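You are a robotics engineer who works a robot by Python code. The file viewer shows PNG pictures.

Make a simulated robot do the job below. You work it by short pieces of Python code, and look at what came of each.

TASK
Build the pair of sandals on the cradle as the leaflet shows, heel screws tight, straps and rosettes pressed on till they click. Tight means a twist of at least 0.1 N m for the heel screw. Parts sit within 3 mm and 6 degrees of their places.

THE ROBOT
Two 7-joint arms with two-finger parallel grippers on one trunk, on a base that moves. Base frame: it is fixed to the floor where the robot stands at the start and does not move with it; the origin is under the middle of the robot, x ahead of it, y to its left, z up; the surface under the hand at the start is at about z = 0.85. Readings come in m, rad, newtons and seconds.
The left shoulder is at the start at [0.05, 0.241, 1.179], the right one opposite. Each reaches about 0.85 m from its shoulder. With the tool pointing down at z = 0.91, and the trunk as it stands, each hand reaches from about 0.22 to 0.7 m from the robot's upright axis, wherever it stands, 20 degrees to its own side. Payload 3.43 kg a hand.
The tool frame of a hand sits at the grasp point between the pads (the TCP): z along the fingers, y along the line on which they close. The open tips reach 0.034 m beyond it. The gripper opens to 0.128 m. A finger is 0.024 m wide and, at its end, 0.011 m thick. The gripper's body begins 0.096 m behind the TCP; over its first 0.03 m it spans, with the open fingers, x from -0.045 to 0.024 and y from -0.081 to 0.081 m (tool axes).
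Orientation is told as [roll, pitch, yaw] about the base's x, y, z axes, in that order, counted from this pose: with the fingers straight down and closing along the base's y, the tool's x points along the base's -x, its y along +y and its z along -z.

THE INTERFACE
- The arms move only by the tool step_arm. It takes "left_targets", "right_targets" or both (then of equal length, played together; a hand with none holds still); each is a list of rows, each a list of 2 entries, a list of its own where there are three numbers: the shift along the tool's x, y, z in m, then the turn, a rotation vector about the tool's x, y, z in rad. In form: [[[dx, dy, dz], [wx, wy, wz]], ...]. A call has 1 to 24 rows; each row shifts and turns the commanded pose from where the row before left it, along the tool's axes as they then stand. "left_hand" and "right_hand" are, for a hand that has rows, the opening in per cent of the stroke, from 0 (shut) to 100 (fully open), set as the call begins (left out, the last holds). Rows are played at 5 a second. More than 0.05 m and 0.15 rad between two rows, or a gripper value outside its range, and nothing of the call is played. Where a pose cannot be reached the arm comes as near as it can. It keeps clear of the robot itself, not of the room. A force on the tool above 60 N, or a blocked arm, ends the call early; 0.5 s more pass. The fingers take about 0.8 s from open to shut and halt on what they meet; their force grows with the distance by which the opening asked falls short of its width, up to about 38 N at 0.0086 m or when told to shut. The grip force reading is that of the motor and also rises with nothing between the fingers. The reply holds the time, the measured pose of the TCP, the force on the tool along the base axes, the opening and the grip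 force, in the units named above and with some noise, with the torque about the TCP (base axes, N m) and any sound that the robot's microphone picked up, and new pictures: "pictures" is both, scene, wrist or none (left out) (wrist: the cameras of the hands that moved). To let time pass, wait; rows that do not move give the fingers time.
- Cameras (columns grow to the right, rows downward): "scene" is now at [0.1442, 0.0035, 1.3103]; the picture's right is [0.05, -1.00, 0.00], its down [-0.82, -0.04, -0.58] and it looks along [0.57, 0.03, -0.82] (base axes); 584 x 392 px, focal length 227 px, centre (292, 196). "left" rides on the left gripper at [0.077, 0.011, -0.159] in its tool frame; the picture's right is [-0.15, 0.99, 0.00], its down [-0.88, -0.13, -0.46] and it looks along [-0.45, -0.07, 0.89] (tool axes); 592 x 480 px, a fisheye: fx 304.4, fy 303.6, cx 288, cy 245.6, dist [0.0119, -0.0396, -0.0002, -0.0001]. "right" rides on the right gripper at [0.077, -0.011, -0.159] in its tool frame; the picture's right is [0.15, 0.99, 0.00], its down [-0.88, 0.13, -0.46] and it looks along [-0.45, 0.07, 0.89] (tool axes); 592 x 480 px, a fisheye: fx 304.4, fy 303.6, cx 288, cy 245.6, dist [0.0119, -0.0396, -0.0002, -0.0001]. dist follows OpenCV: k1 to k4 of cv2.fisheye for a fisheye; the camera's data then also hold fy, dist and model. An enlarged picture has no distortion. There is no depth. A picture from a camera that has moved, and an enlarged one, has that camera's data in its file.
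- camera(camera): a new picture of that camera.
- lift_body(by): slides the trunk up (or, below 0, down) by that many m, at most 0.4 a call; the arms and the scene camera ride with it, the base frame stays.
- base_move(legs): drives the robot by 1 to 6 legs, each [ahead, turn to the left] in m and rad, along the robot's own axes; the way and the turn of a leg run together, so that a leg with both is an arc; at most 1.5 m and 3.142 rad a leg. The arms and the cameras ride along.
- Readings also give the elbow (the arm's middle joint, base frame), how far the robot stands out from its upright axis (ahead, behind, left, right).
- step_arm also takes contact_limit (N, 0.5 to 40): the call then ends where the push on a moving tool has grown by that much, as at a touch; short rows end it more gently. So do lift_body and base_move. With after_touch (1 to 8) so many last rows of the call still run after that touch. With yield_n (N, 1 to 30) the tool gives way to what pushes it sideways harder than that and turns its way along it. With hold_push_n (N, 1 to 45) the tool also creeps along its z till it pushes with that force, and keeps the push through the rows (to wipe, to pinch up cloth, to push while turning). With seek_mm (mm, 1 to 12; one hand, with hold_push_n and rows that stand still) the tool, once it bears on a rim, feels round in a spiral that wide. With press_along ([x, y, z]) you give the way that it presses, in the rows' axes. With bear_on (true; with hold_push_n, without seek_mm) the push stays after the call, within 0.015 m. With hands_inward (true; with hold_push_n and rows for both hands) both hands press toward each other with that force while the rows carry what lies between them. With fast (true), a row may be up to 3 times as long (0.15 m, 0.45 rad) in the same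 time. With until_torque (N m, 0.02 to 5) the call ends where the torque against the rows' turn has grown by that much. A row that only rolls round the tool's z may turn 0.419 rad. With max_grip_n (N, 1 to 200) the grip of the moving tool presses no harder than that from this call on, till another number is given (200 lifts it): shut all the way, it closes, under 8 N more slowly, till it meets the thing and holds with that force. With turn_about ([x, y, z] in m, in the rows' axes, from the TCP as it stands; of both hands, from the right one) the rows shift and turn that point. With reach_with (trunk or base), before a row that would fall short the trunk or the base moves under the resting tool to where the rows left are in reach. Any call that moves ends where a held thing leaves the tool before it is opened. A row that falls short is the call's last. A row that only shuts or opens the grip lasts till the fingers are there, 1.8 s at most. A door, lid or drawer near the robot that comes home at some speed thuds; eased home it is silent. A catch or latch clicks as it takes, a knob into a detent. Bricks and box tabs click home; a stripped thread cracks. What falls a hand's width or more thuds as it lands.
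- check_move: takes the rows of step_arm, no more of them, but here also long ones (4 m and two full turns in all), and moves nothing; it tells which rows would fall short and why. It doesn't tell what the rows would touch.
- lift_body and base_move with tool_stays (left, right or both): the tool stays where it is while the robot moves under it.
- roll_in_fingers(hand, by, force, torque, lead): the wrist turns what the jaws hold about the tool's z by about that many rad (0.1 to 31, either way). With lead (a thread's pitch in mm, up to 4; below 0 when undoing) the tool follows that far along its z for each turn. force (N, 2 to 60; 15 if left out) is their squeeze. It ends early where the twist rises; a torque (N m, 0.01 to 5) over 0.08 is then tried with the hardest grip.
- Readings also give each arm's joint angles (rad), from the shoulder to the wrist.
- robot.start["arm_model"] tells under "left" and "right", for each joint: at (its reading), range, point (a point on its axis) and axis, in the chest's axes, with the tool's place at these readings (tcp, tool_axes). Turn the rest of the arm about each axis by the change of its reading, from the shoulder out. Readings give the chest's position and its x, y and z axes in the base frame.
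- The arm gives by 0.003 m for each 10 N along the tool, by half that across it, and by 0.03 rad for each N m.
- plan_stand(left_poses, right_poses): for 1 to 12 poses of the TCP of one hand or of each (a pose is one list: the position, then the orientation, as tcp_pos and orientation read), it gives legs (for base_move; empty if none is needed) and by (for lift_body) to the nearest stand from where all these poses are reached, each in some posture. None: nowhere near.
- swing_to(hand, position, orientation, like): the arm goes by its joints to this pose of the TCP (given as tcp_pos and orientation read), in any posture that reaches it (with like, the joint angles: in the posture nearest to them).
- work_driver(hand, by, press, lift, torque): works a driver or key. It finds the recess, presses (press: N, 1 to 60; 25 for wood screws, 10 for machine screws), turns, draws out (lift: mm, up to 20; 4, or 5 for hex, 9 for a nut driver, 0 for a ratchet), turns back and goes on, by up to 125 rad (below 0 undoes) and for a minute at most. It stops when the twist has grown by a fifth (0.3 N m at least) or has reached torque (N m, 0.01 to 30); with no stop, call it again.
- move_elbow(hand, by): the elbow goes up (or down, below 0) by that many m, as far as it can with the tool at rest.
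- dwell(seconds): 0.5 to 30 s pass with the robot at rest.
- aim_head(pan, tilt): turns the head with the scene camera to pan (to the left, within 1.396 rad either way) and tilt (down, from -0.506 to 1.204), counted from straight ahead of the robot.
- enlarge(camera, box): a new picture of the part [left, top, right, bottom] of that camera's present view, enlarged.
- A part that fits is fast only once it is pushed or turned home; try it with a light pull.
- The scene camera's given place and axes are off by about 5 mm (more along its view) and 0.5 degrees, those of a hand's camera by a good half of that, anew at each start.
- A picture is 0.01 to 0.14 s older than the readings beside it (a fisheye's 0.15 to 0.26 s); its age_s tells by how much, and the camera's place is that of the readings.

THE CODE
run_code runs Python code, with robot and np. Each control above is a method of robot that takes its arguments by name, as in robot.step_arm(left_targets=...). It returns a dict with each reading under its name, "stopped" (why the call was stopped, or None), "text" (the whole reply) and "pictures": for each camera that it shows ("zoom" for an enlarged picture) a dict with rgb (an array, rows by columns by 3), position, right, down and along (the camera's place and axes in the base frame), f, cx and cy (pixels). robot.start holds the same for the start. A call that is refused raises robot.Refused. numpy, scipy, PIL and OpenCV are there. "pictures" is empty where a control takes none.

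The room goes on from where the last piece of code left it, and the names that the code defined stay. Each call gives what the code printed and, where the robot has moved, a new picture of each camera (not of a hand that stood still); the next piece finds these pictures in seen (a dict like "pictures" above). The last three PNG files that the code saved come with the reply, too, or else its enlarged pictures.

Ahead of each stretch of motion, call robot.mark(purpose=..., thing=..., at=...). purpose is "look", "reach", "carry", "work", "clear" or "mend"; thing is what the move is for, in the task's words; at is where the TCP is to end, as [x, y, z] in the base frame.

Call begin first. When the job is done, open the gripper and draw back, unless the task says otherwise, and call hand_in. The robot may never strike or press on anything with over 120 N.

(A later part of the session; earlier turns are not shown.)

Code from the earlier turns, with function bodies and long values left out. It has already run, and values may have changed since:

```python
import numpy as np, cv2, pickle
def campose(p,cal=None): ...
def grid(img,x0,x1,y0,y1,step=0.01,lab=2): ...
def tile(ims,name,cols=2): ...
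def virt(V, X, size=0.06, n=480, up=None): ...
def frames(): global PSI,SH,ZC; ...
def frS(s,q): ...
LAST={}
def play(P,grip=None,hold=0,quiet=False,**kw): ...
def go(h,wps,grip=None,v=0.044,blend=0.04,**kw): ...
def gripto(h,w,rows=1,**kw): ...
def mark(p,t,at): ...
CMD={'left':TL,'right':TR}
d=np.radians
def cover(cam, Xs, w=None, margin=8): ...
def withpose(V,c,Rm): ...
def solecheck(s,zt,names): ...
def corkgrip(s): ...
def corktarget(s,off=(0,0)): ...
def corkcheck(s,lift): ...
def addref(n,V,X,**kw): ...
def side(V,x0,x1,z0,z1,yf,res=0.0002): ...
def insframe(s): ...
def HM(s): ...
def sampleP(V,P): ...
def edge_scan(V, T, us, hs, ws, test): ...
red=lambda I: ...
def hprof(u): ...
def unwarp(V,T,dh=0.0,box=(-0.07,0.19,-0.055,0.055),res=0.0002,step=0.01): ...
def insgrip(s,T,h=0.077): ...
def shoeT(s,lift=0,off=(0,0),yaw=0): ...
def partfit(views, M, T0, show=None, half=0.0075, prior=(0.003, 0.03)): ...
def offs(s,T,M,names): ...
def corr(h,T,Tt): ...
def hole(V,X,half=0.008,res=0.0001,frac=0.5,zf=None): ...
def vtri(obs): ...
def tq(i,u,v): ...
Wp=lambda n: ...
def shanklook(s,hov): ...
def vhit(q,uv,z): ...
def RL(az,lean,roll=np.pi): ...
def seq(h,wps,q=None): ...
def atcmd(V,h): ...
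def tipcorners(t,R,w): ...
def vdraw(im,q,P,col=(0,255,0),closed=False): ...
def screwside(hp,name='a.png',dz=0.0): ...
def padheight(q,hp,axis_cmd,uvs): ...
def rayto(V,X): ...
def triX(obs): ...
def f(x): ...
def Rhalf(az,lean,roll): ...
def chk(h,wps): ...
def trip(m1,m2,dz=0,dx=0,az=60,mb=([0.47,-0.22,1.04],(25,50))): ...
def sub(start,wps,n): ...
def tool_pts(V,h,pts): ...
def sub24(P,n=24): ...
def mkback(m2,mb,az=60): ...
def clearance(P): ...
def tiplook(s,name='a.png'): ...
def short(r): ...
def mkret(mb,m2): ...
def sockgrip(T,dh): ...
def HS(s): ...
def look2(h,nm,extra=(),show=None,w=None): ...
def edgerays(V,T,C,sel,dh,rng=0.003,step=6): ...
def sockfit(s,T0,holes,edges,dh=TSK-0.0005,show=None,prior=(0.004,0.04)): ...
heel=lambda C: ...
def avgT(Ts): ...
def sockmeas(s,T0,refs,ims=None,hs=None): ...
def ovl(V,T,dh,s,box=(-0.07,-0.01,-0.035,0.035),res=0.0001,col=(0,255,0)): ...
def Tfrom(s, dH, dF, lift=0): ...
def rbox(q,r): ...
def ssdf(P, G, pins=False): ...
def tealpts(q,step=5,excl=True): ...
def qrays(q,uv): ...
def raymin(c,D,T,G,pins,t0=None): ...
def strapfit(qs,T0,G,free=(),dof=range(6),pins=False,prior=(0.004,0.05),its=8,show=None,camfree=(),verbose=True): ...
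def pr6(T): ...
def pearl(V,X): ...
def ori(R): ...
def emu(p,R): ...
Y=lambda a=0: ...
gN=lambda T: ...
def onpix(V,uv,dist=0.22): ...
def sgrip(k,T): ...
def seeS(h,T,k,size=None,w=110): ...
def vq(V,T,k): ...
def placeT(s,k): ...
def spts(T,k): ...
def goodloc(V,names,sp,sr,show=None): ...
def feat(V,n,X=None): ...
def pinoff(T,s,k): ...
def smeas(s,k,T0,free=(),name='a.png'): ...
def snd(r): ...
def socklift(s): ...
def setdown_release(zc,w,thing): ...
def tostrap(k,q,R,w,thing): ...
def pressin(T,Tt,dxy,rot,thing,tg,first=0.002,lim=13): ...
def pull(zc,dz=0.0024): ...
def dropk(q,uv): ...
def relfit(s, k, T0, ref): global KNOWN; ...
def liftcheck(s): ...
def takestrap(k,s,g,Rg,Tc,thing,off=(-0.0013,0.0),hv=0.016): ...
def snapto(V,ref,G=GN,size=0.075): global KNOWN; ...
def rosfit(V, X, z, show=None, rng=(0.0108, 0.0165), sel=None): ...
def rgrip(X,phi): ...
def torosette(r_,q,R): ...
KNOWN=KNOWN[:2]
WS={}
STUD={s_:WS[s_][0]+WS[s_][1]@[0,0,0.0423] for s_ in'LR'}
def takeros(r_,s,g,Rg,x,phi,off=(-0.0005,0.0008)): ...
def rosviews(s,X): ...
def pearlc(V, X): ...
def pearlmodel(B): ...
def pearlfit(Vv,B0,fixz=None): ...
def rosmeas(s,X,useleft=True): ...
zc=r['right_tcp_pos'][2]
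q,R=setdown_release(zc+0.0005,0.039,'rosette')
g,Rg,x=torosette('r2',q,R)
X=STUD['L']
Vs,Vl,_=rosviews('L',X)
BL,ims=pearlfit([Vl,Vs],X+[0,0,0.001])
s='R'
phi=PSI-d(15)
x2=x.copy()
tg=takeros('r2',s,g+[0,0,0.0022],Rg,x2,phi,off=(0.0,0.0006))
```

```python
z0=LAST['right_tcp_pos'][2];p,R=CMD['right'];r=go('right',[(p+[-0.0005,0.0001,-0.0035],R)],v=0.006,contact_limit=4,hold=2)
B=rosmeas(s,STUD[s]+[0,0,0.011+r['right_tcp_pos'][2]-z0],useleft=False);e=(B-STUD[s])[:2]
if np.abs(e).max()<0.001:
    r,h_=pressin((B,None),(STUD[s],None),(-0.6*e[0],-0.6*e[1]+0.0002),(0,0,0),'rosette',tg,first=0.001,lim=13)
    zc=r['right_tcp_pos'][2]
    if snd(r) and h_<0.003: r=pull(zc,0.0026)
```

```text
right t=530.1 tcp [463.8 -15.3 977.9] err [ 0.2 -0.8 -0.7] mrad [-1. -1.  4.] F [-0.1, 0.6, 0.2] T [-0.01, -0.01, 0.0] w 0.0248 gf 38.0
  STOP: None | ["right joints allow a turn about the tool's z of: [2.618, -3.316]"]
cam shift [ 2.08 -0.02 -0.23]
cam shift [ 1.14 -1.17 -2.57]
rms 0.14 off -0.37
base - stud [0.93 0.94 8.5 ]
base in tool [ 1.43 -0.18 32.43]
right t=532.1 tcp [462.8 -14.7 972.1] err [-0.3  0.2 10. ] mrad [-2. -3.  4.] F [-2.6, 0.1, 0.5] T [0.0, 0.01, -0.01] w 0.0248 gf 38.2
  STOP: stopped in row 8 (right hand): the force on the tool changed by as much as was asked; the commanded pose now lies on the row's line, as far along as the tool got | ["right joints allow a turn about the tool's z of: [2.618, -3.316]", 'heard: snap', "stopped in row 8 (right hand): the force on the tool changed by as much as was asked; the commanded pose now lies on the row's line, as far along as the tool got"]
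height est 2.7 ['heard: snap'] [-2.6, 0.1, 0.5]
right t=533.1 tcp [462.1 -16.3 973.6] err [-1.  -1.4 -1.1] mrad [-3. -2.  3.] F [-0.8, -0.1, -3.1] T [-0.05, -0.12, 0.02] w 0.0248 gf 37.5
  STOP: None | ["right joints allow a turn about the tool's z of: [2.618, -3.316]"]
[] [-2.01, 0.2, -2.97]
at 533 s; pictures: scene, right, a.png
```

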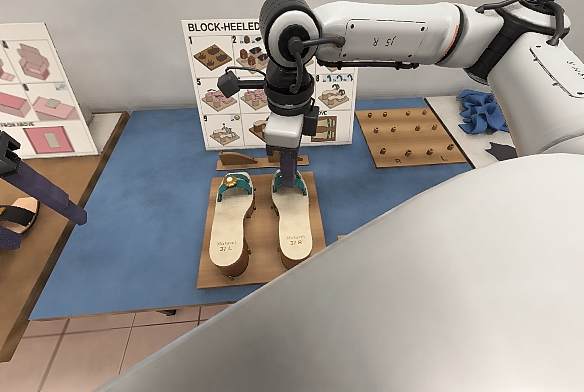

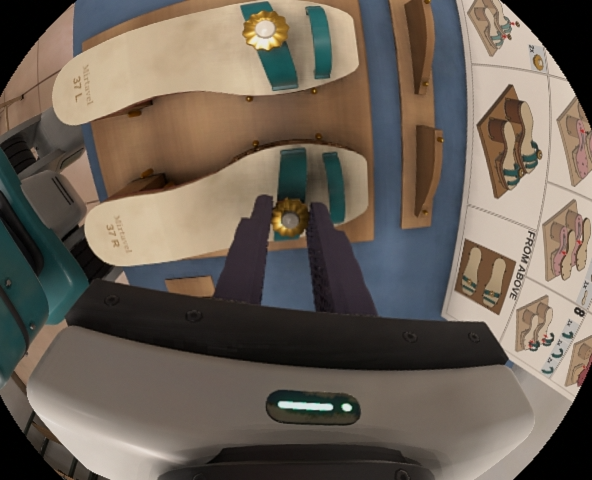

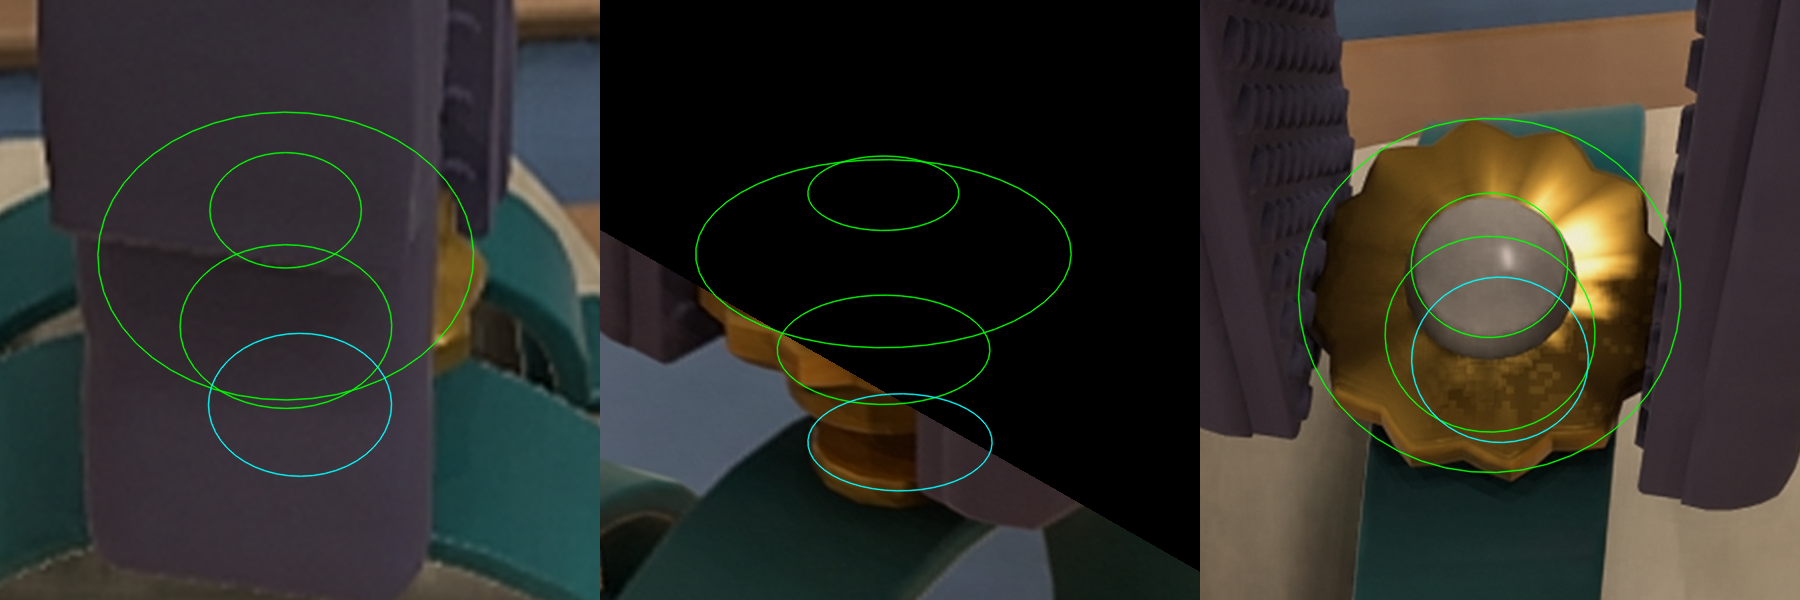

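```python
p,R=CMD['right'];q=np.r_[p[:2],zc+0.0005];r=play({'right':[(q,R)]},quiet=True)
end=np.array([0.45,-0.20,1.05]);mark('clear','rosette',end)
r=gripto('right',0.042,quiet=True)
wps=[(q+[0,0,0.065],R,0.035),(end,R)];print(chk('right',wps))
r=go('right',wps,grip=0.09,hold=2)
allp=[frS(s_,[u,w,h]) for s_ in'LR' for u in np.linspace(-0.07,0.19,7) for w in(-0.045,0,0.045) for h in(0,0.04,0.085)]
Vs=cover('scene',allp);Vl=cover('left',allp,w=80);Vr=cover('right',allp,w=80)
cM=(frS('L',[0.06,0,0.035])+frS('R',[0.06,0,0.035]))/2
tile([virt(Vs,cM,0.31,1000,up=[0,0,1]),virt(Vl,cM,0.31,1000,up=[0,0,1])],'a.png')
tile([virt(Vr,cM+[0,-0.02,0],0.31,1100,up=[0,0,1])],'b.png')
```

```text
every row is in reach
right t=536.7 tcp [ 451.2 -201.7 1049.2] err [ 1.2 -1.7 -0.8] mrad [-3. -2.  5.] F [-0.6, -0.8, 0.3] T [0.04, -0.02, 0.01] w 0.0899 gf 0.1
  STOP: None | ["right joints allow a turn about the tool's z of: [2.967, -2.967]"]
at 537 s; pictures: scene, right, a.png, b.png
```

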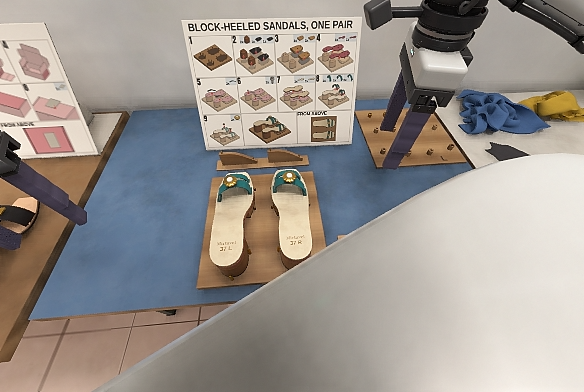

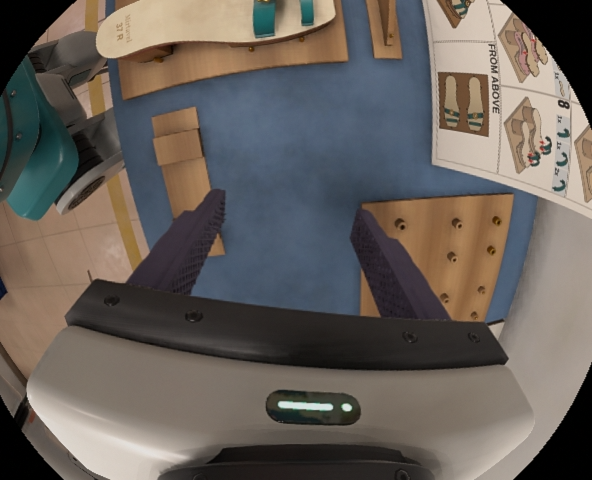

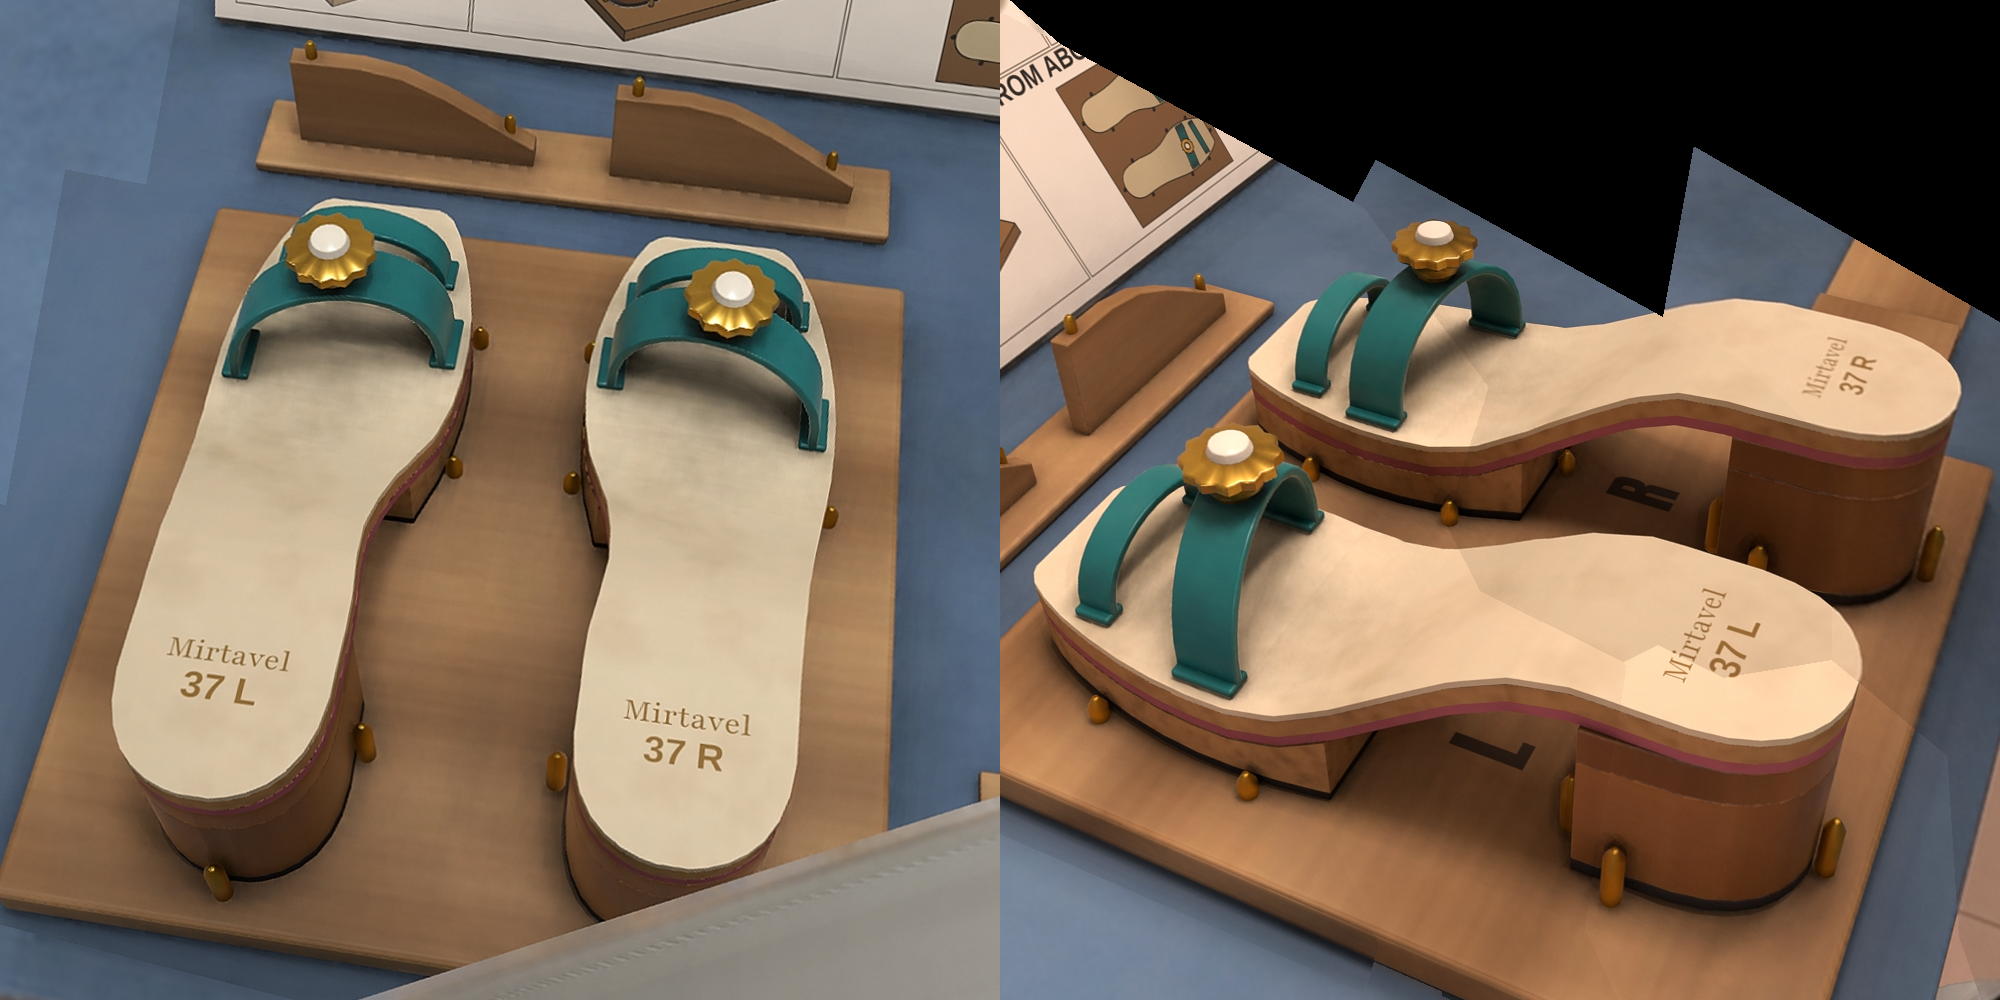

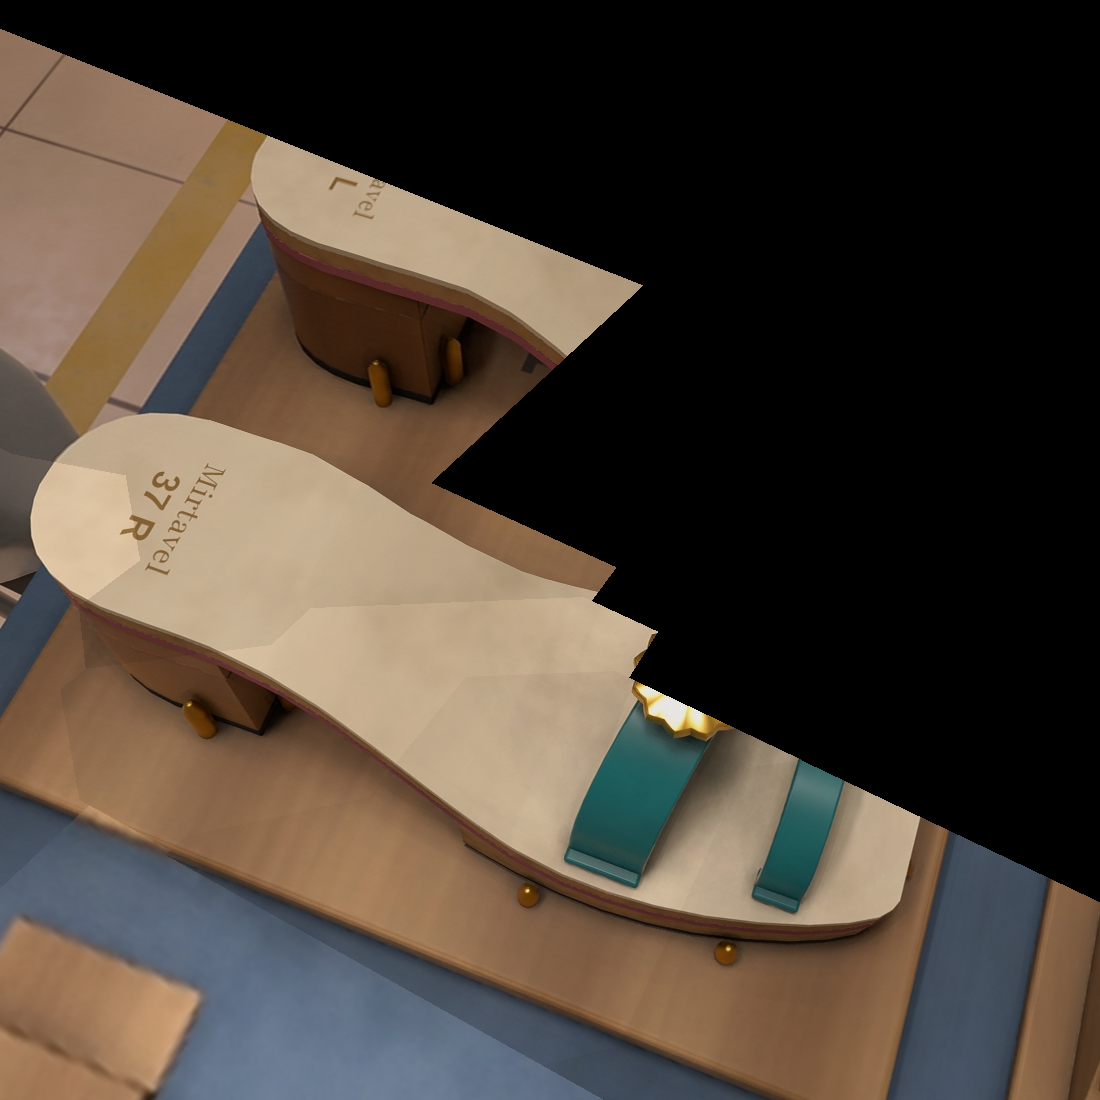

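```python
c,Rm=campose(Vs[0]);Vs2=withpose(Vs,c-[0.00012,0,0],Rm);ims=[]
KN=KNOWN
for i,s_ in enumerate('LR'):
    Vl2=snapto(Vl,KN[i][0])
    B,_=pearlfit([Vl2,Vs2],STUD[s_]+[0,0,0.001]);x=rosfit(Vs2,B,B[2]+0.0085)
    print(s_,'rosette - stud',np.round((B-STUD[s_])*1000,2),'teeth deg',round((np.degrees(x[2]-PSI)+15)%30-15,1))
    ims.append(ovl(Vs2,shoeT(s_),0.008,s_,(-0.07,0.19,-0.05,0.05),0.00025))
    ims.append(virt(Vl2,STUD[s_],0.04,500,up=[0,0,1])['rgb'])
tile(ims,'a.png',4)
tile([virt(Vl,frS('L',[0.13,0.035,0.015]),0.12,900,up=[0,0,1]),virt(Vl,frS('R',[0.13,0.035,0.015]),0.12,900,up=[0,0,1]),virt(Vl,frS('L',[-0.03,0.025,0.04]),0.12,900,up=[0,0,1]),virt(Vl,frS('R',[-0.03,0.025,0.04]),0.12,900,up=[0,0,1])],'b.png',2)
```

```text
cam shift [ 1.8   0.05 -0.2 ]
rms 0.07 off -0.16
L rosette - stud [-0.26  0.02  1.35] teeth deg 2.7
cam shift [ 2.05 -0.02 -0.18]
rms 0.1 off -0.13
R rosette - stud [-0.29  0.08  1.51] teeth deg 0.6
at 537 s; pictures: a.png, b.png
```

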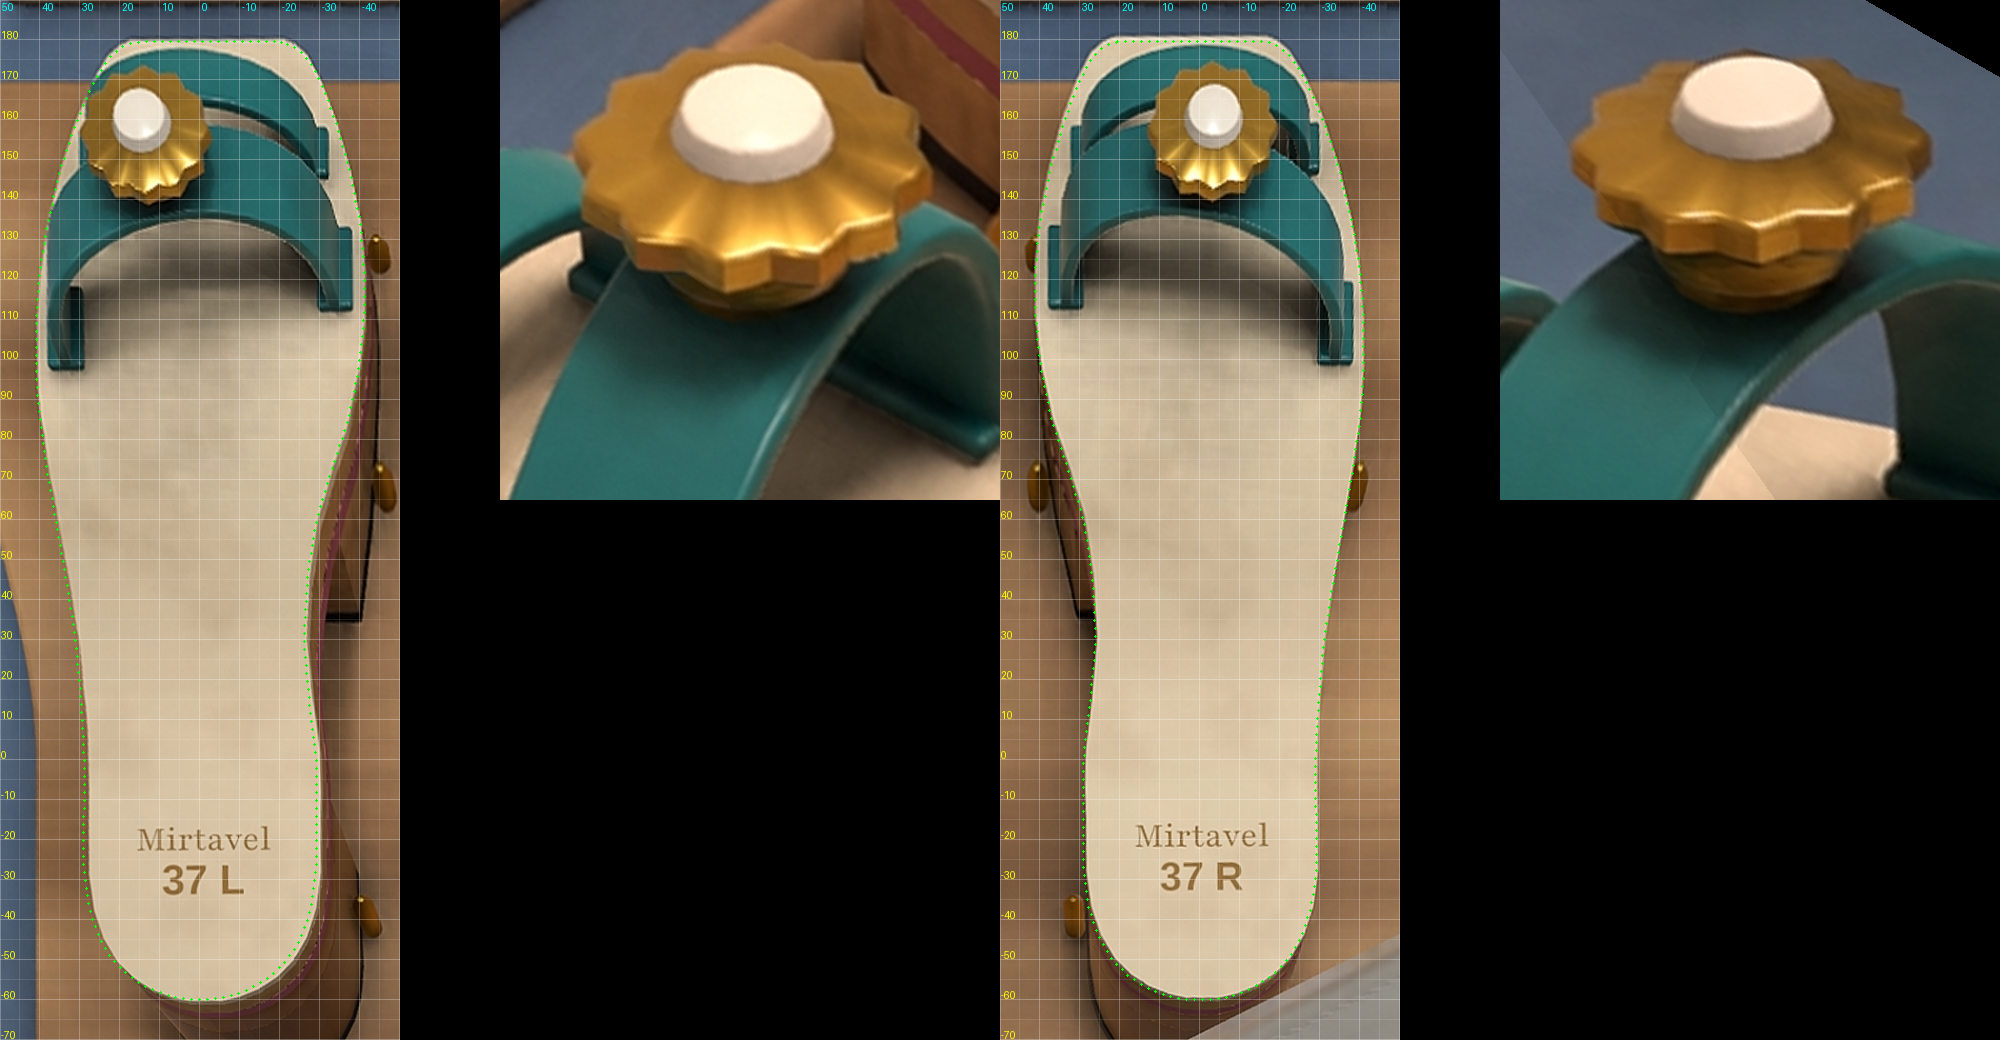

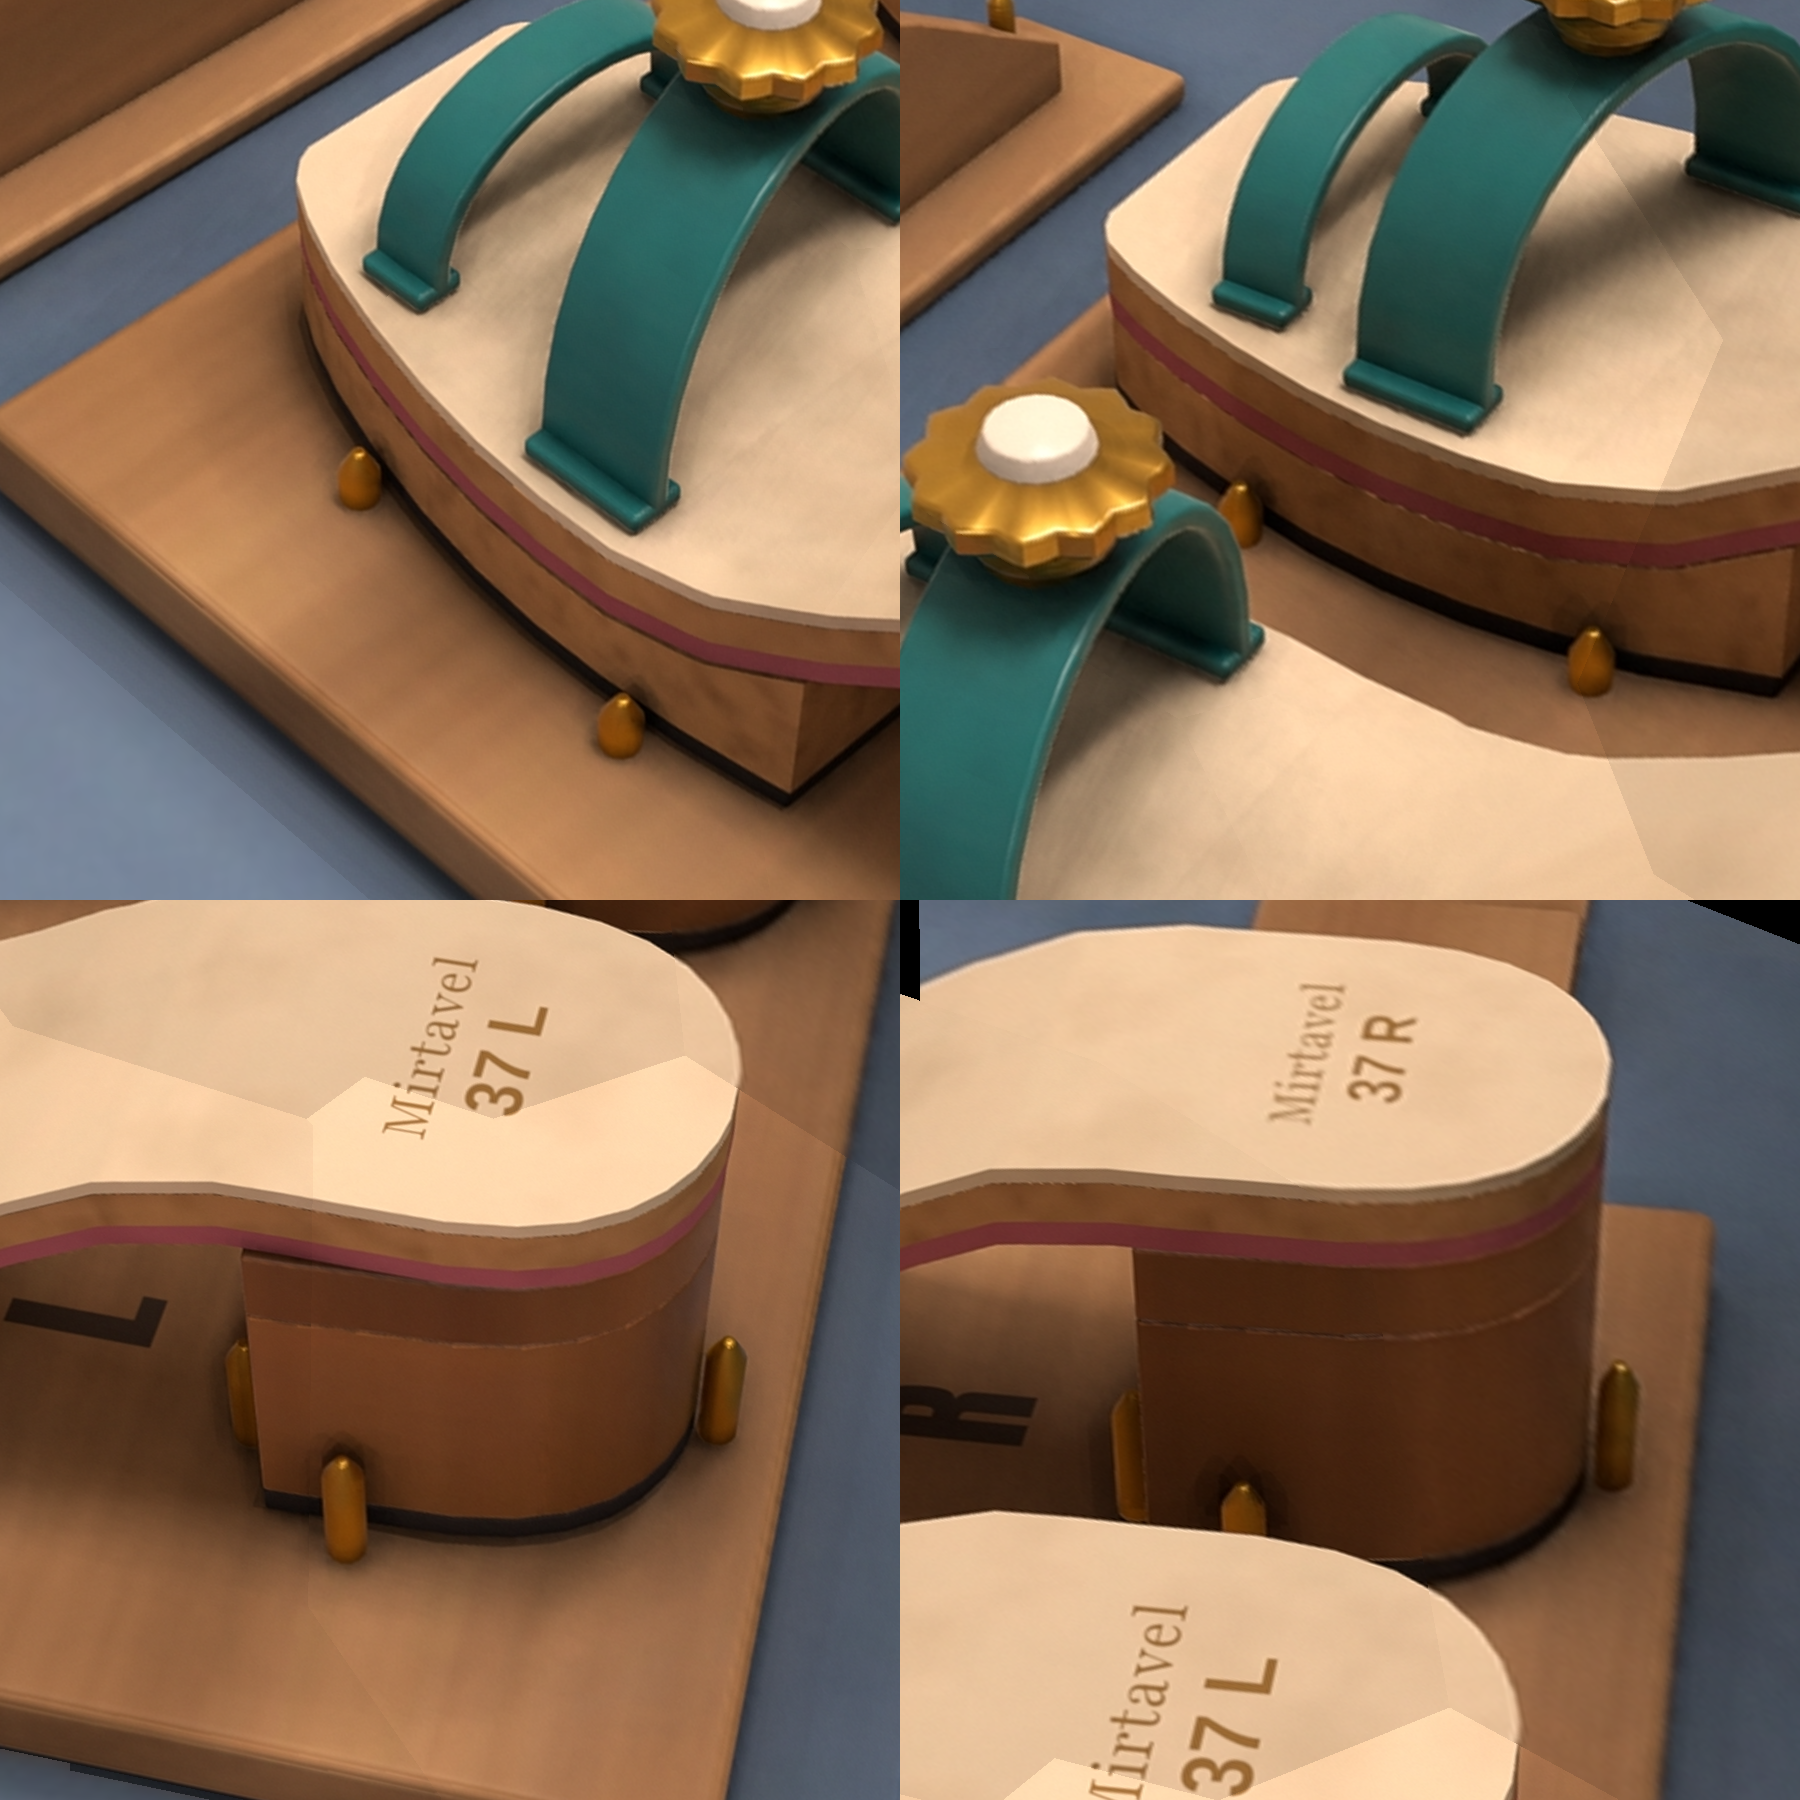

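```python
Vl2=snapto(Vl,KNOWN[0][0]);Vr2=snapto(Vr,KNOWN[1][0])
def flat(V,s_,h,box=(-0.07,0.02,-0.045,0.045),res=0.00015):
    u0,u1,w0,w1=box;H=int(round((u1-u0)/res));W=int(round((w1-w0)/res))
    U,Wg=np.meshgrid(u1-(np.arange(H)+.5)*res,w1-(np.arange(W)+.5)*res,indexing='ij')
    P=frS(s_,np.stack([U,Wg,0*U+h],-1));return grid(sampleP(V,P).astype(np.uint8),*box,0.005,2)
tile([flat(Vl2,'L',0.0),flat(Vr2,'L',0.0),flat(Vs2,'L',0.0),flat(Vl2,'L',0.058),flat(Vl2,'R',0.058),flat(Vr2,'R',0.0)],'a.png',3)
```

```text
cam shift [ 1.8   0.05 -0.2 ]
cam shift [ 2.63 -0.56 -0.04]
at 537 s; pictures: a.png
```

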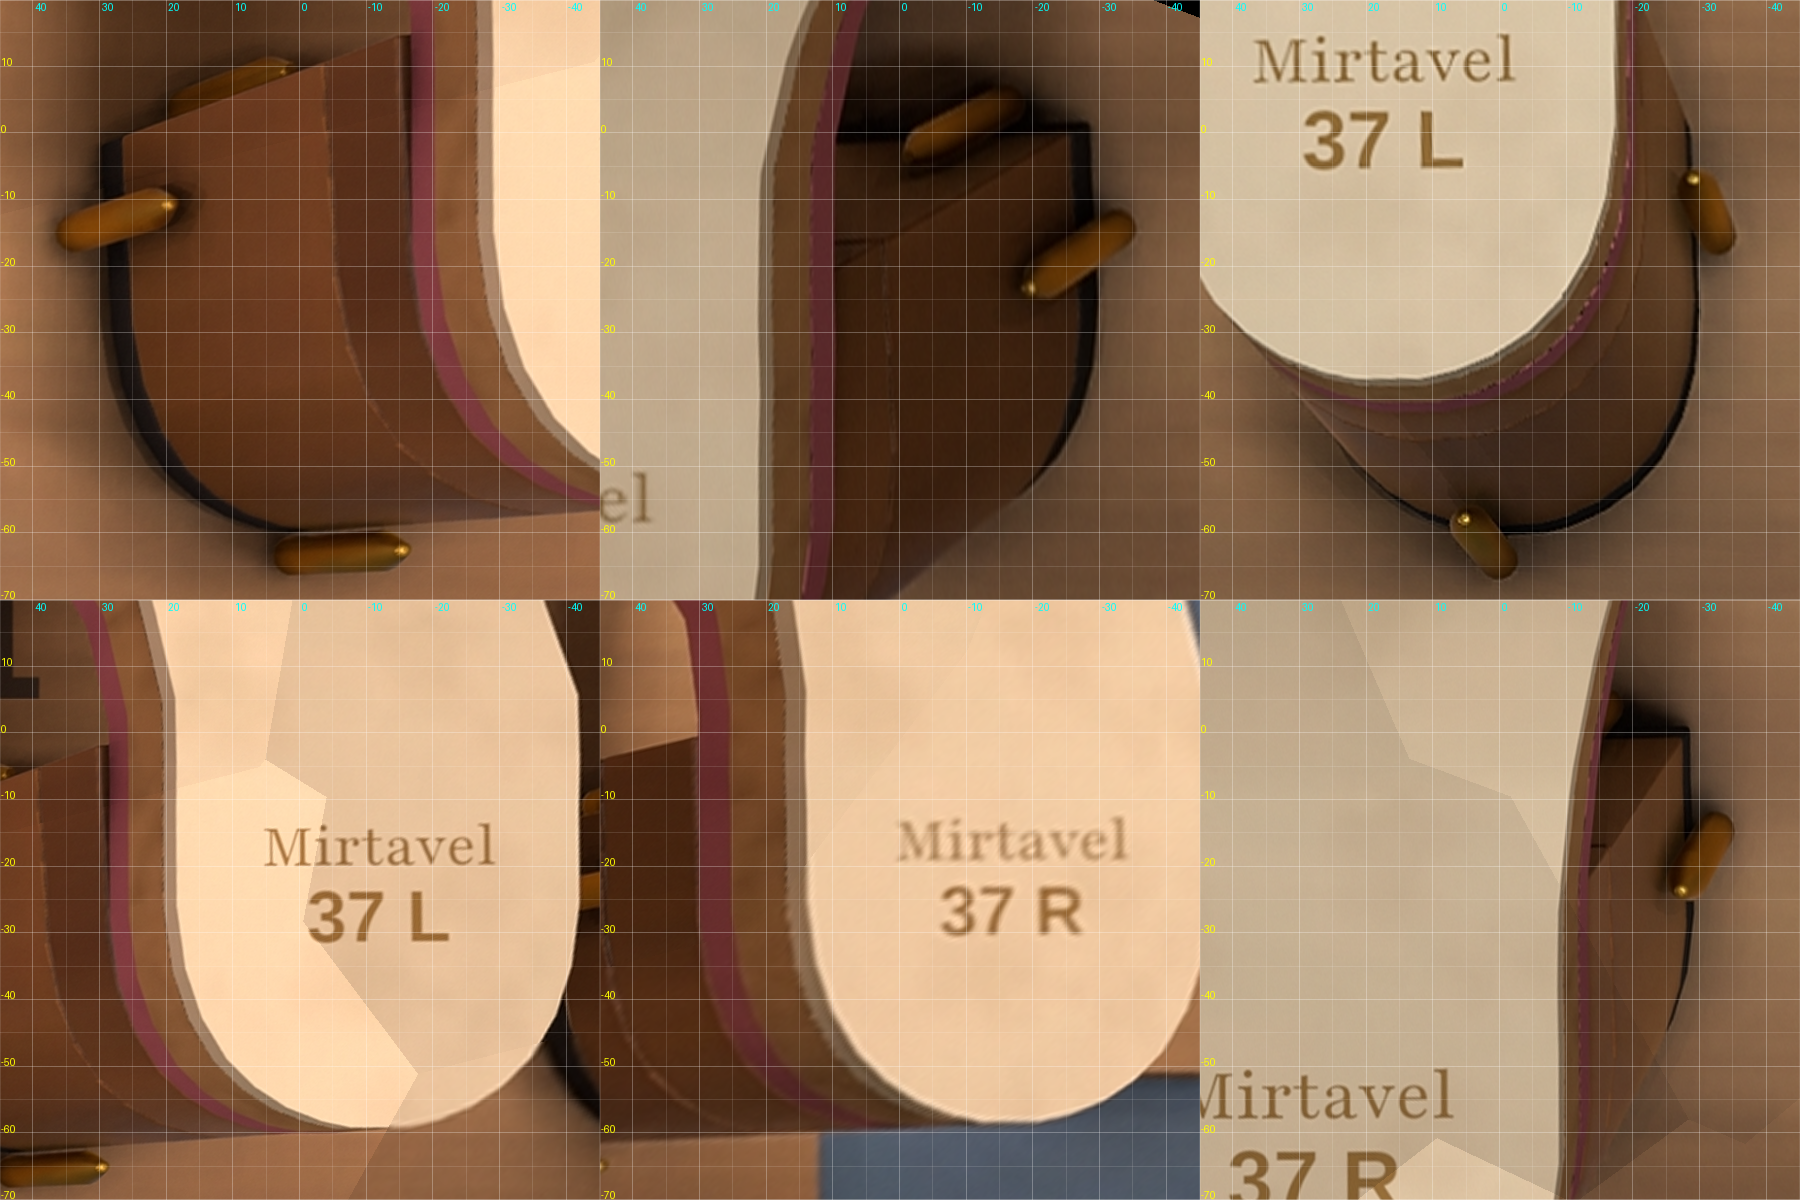

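Request:
hand_in()

```text
Handed in.
```

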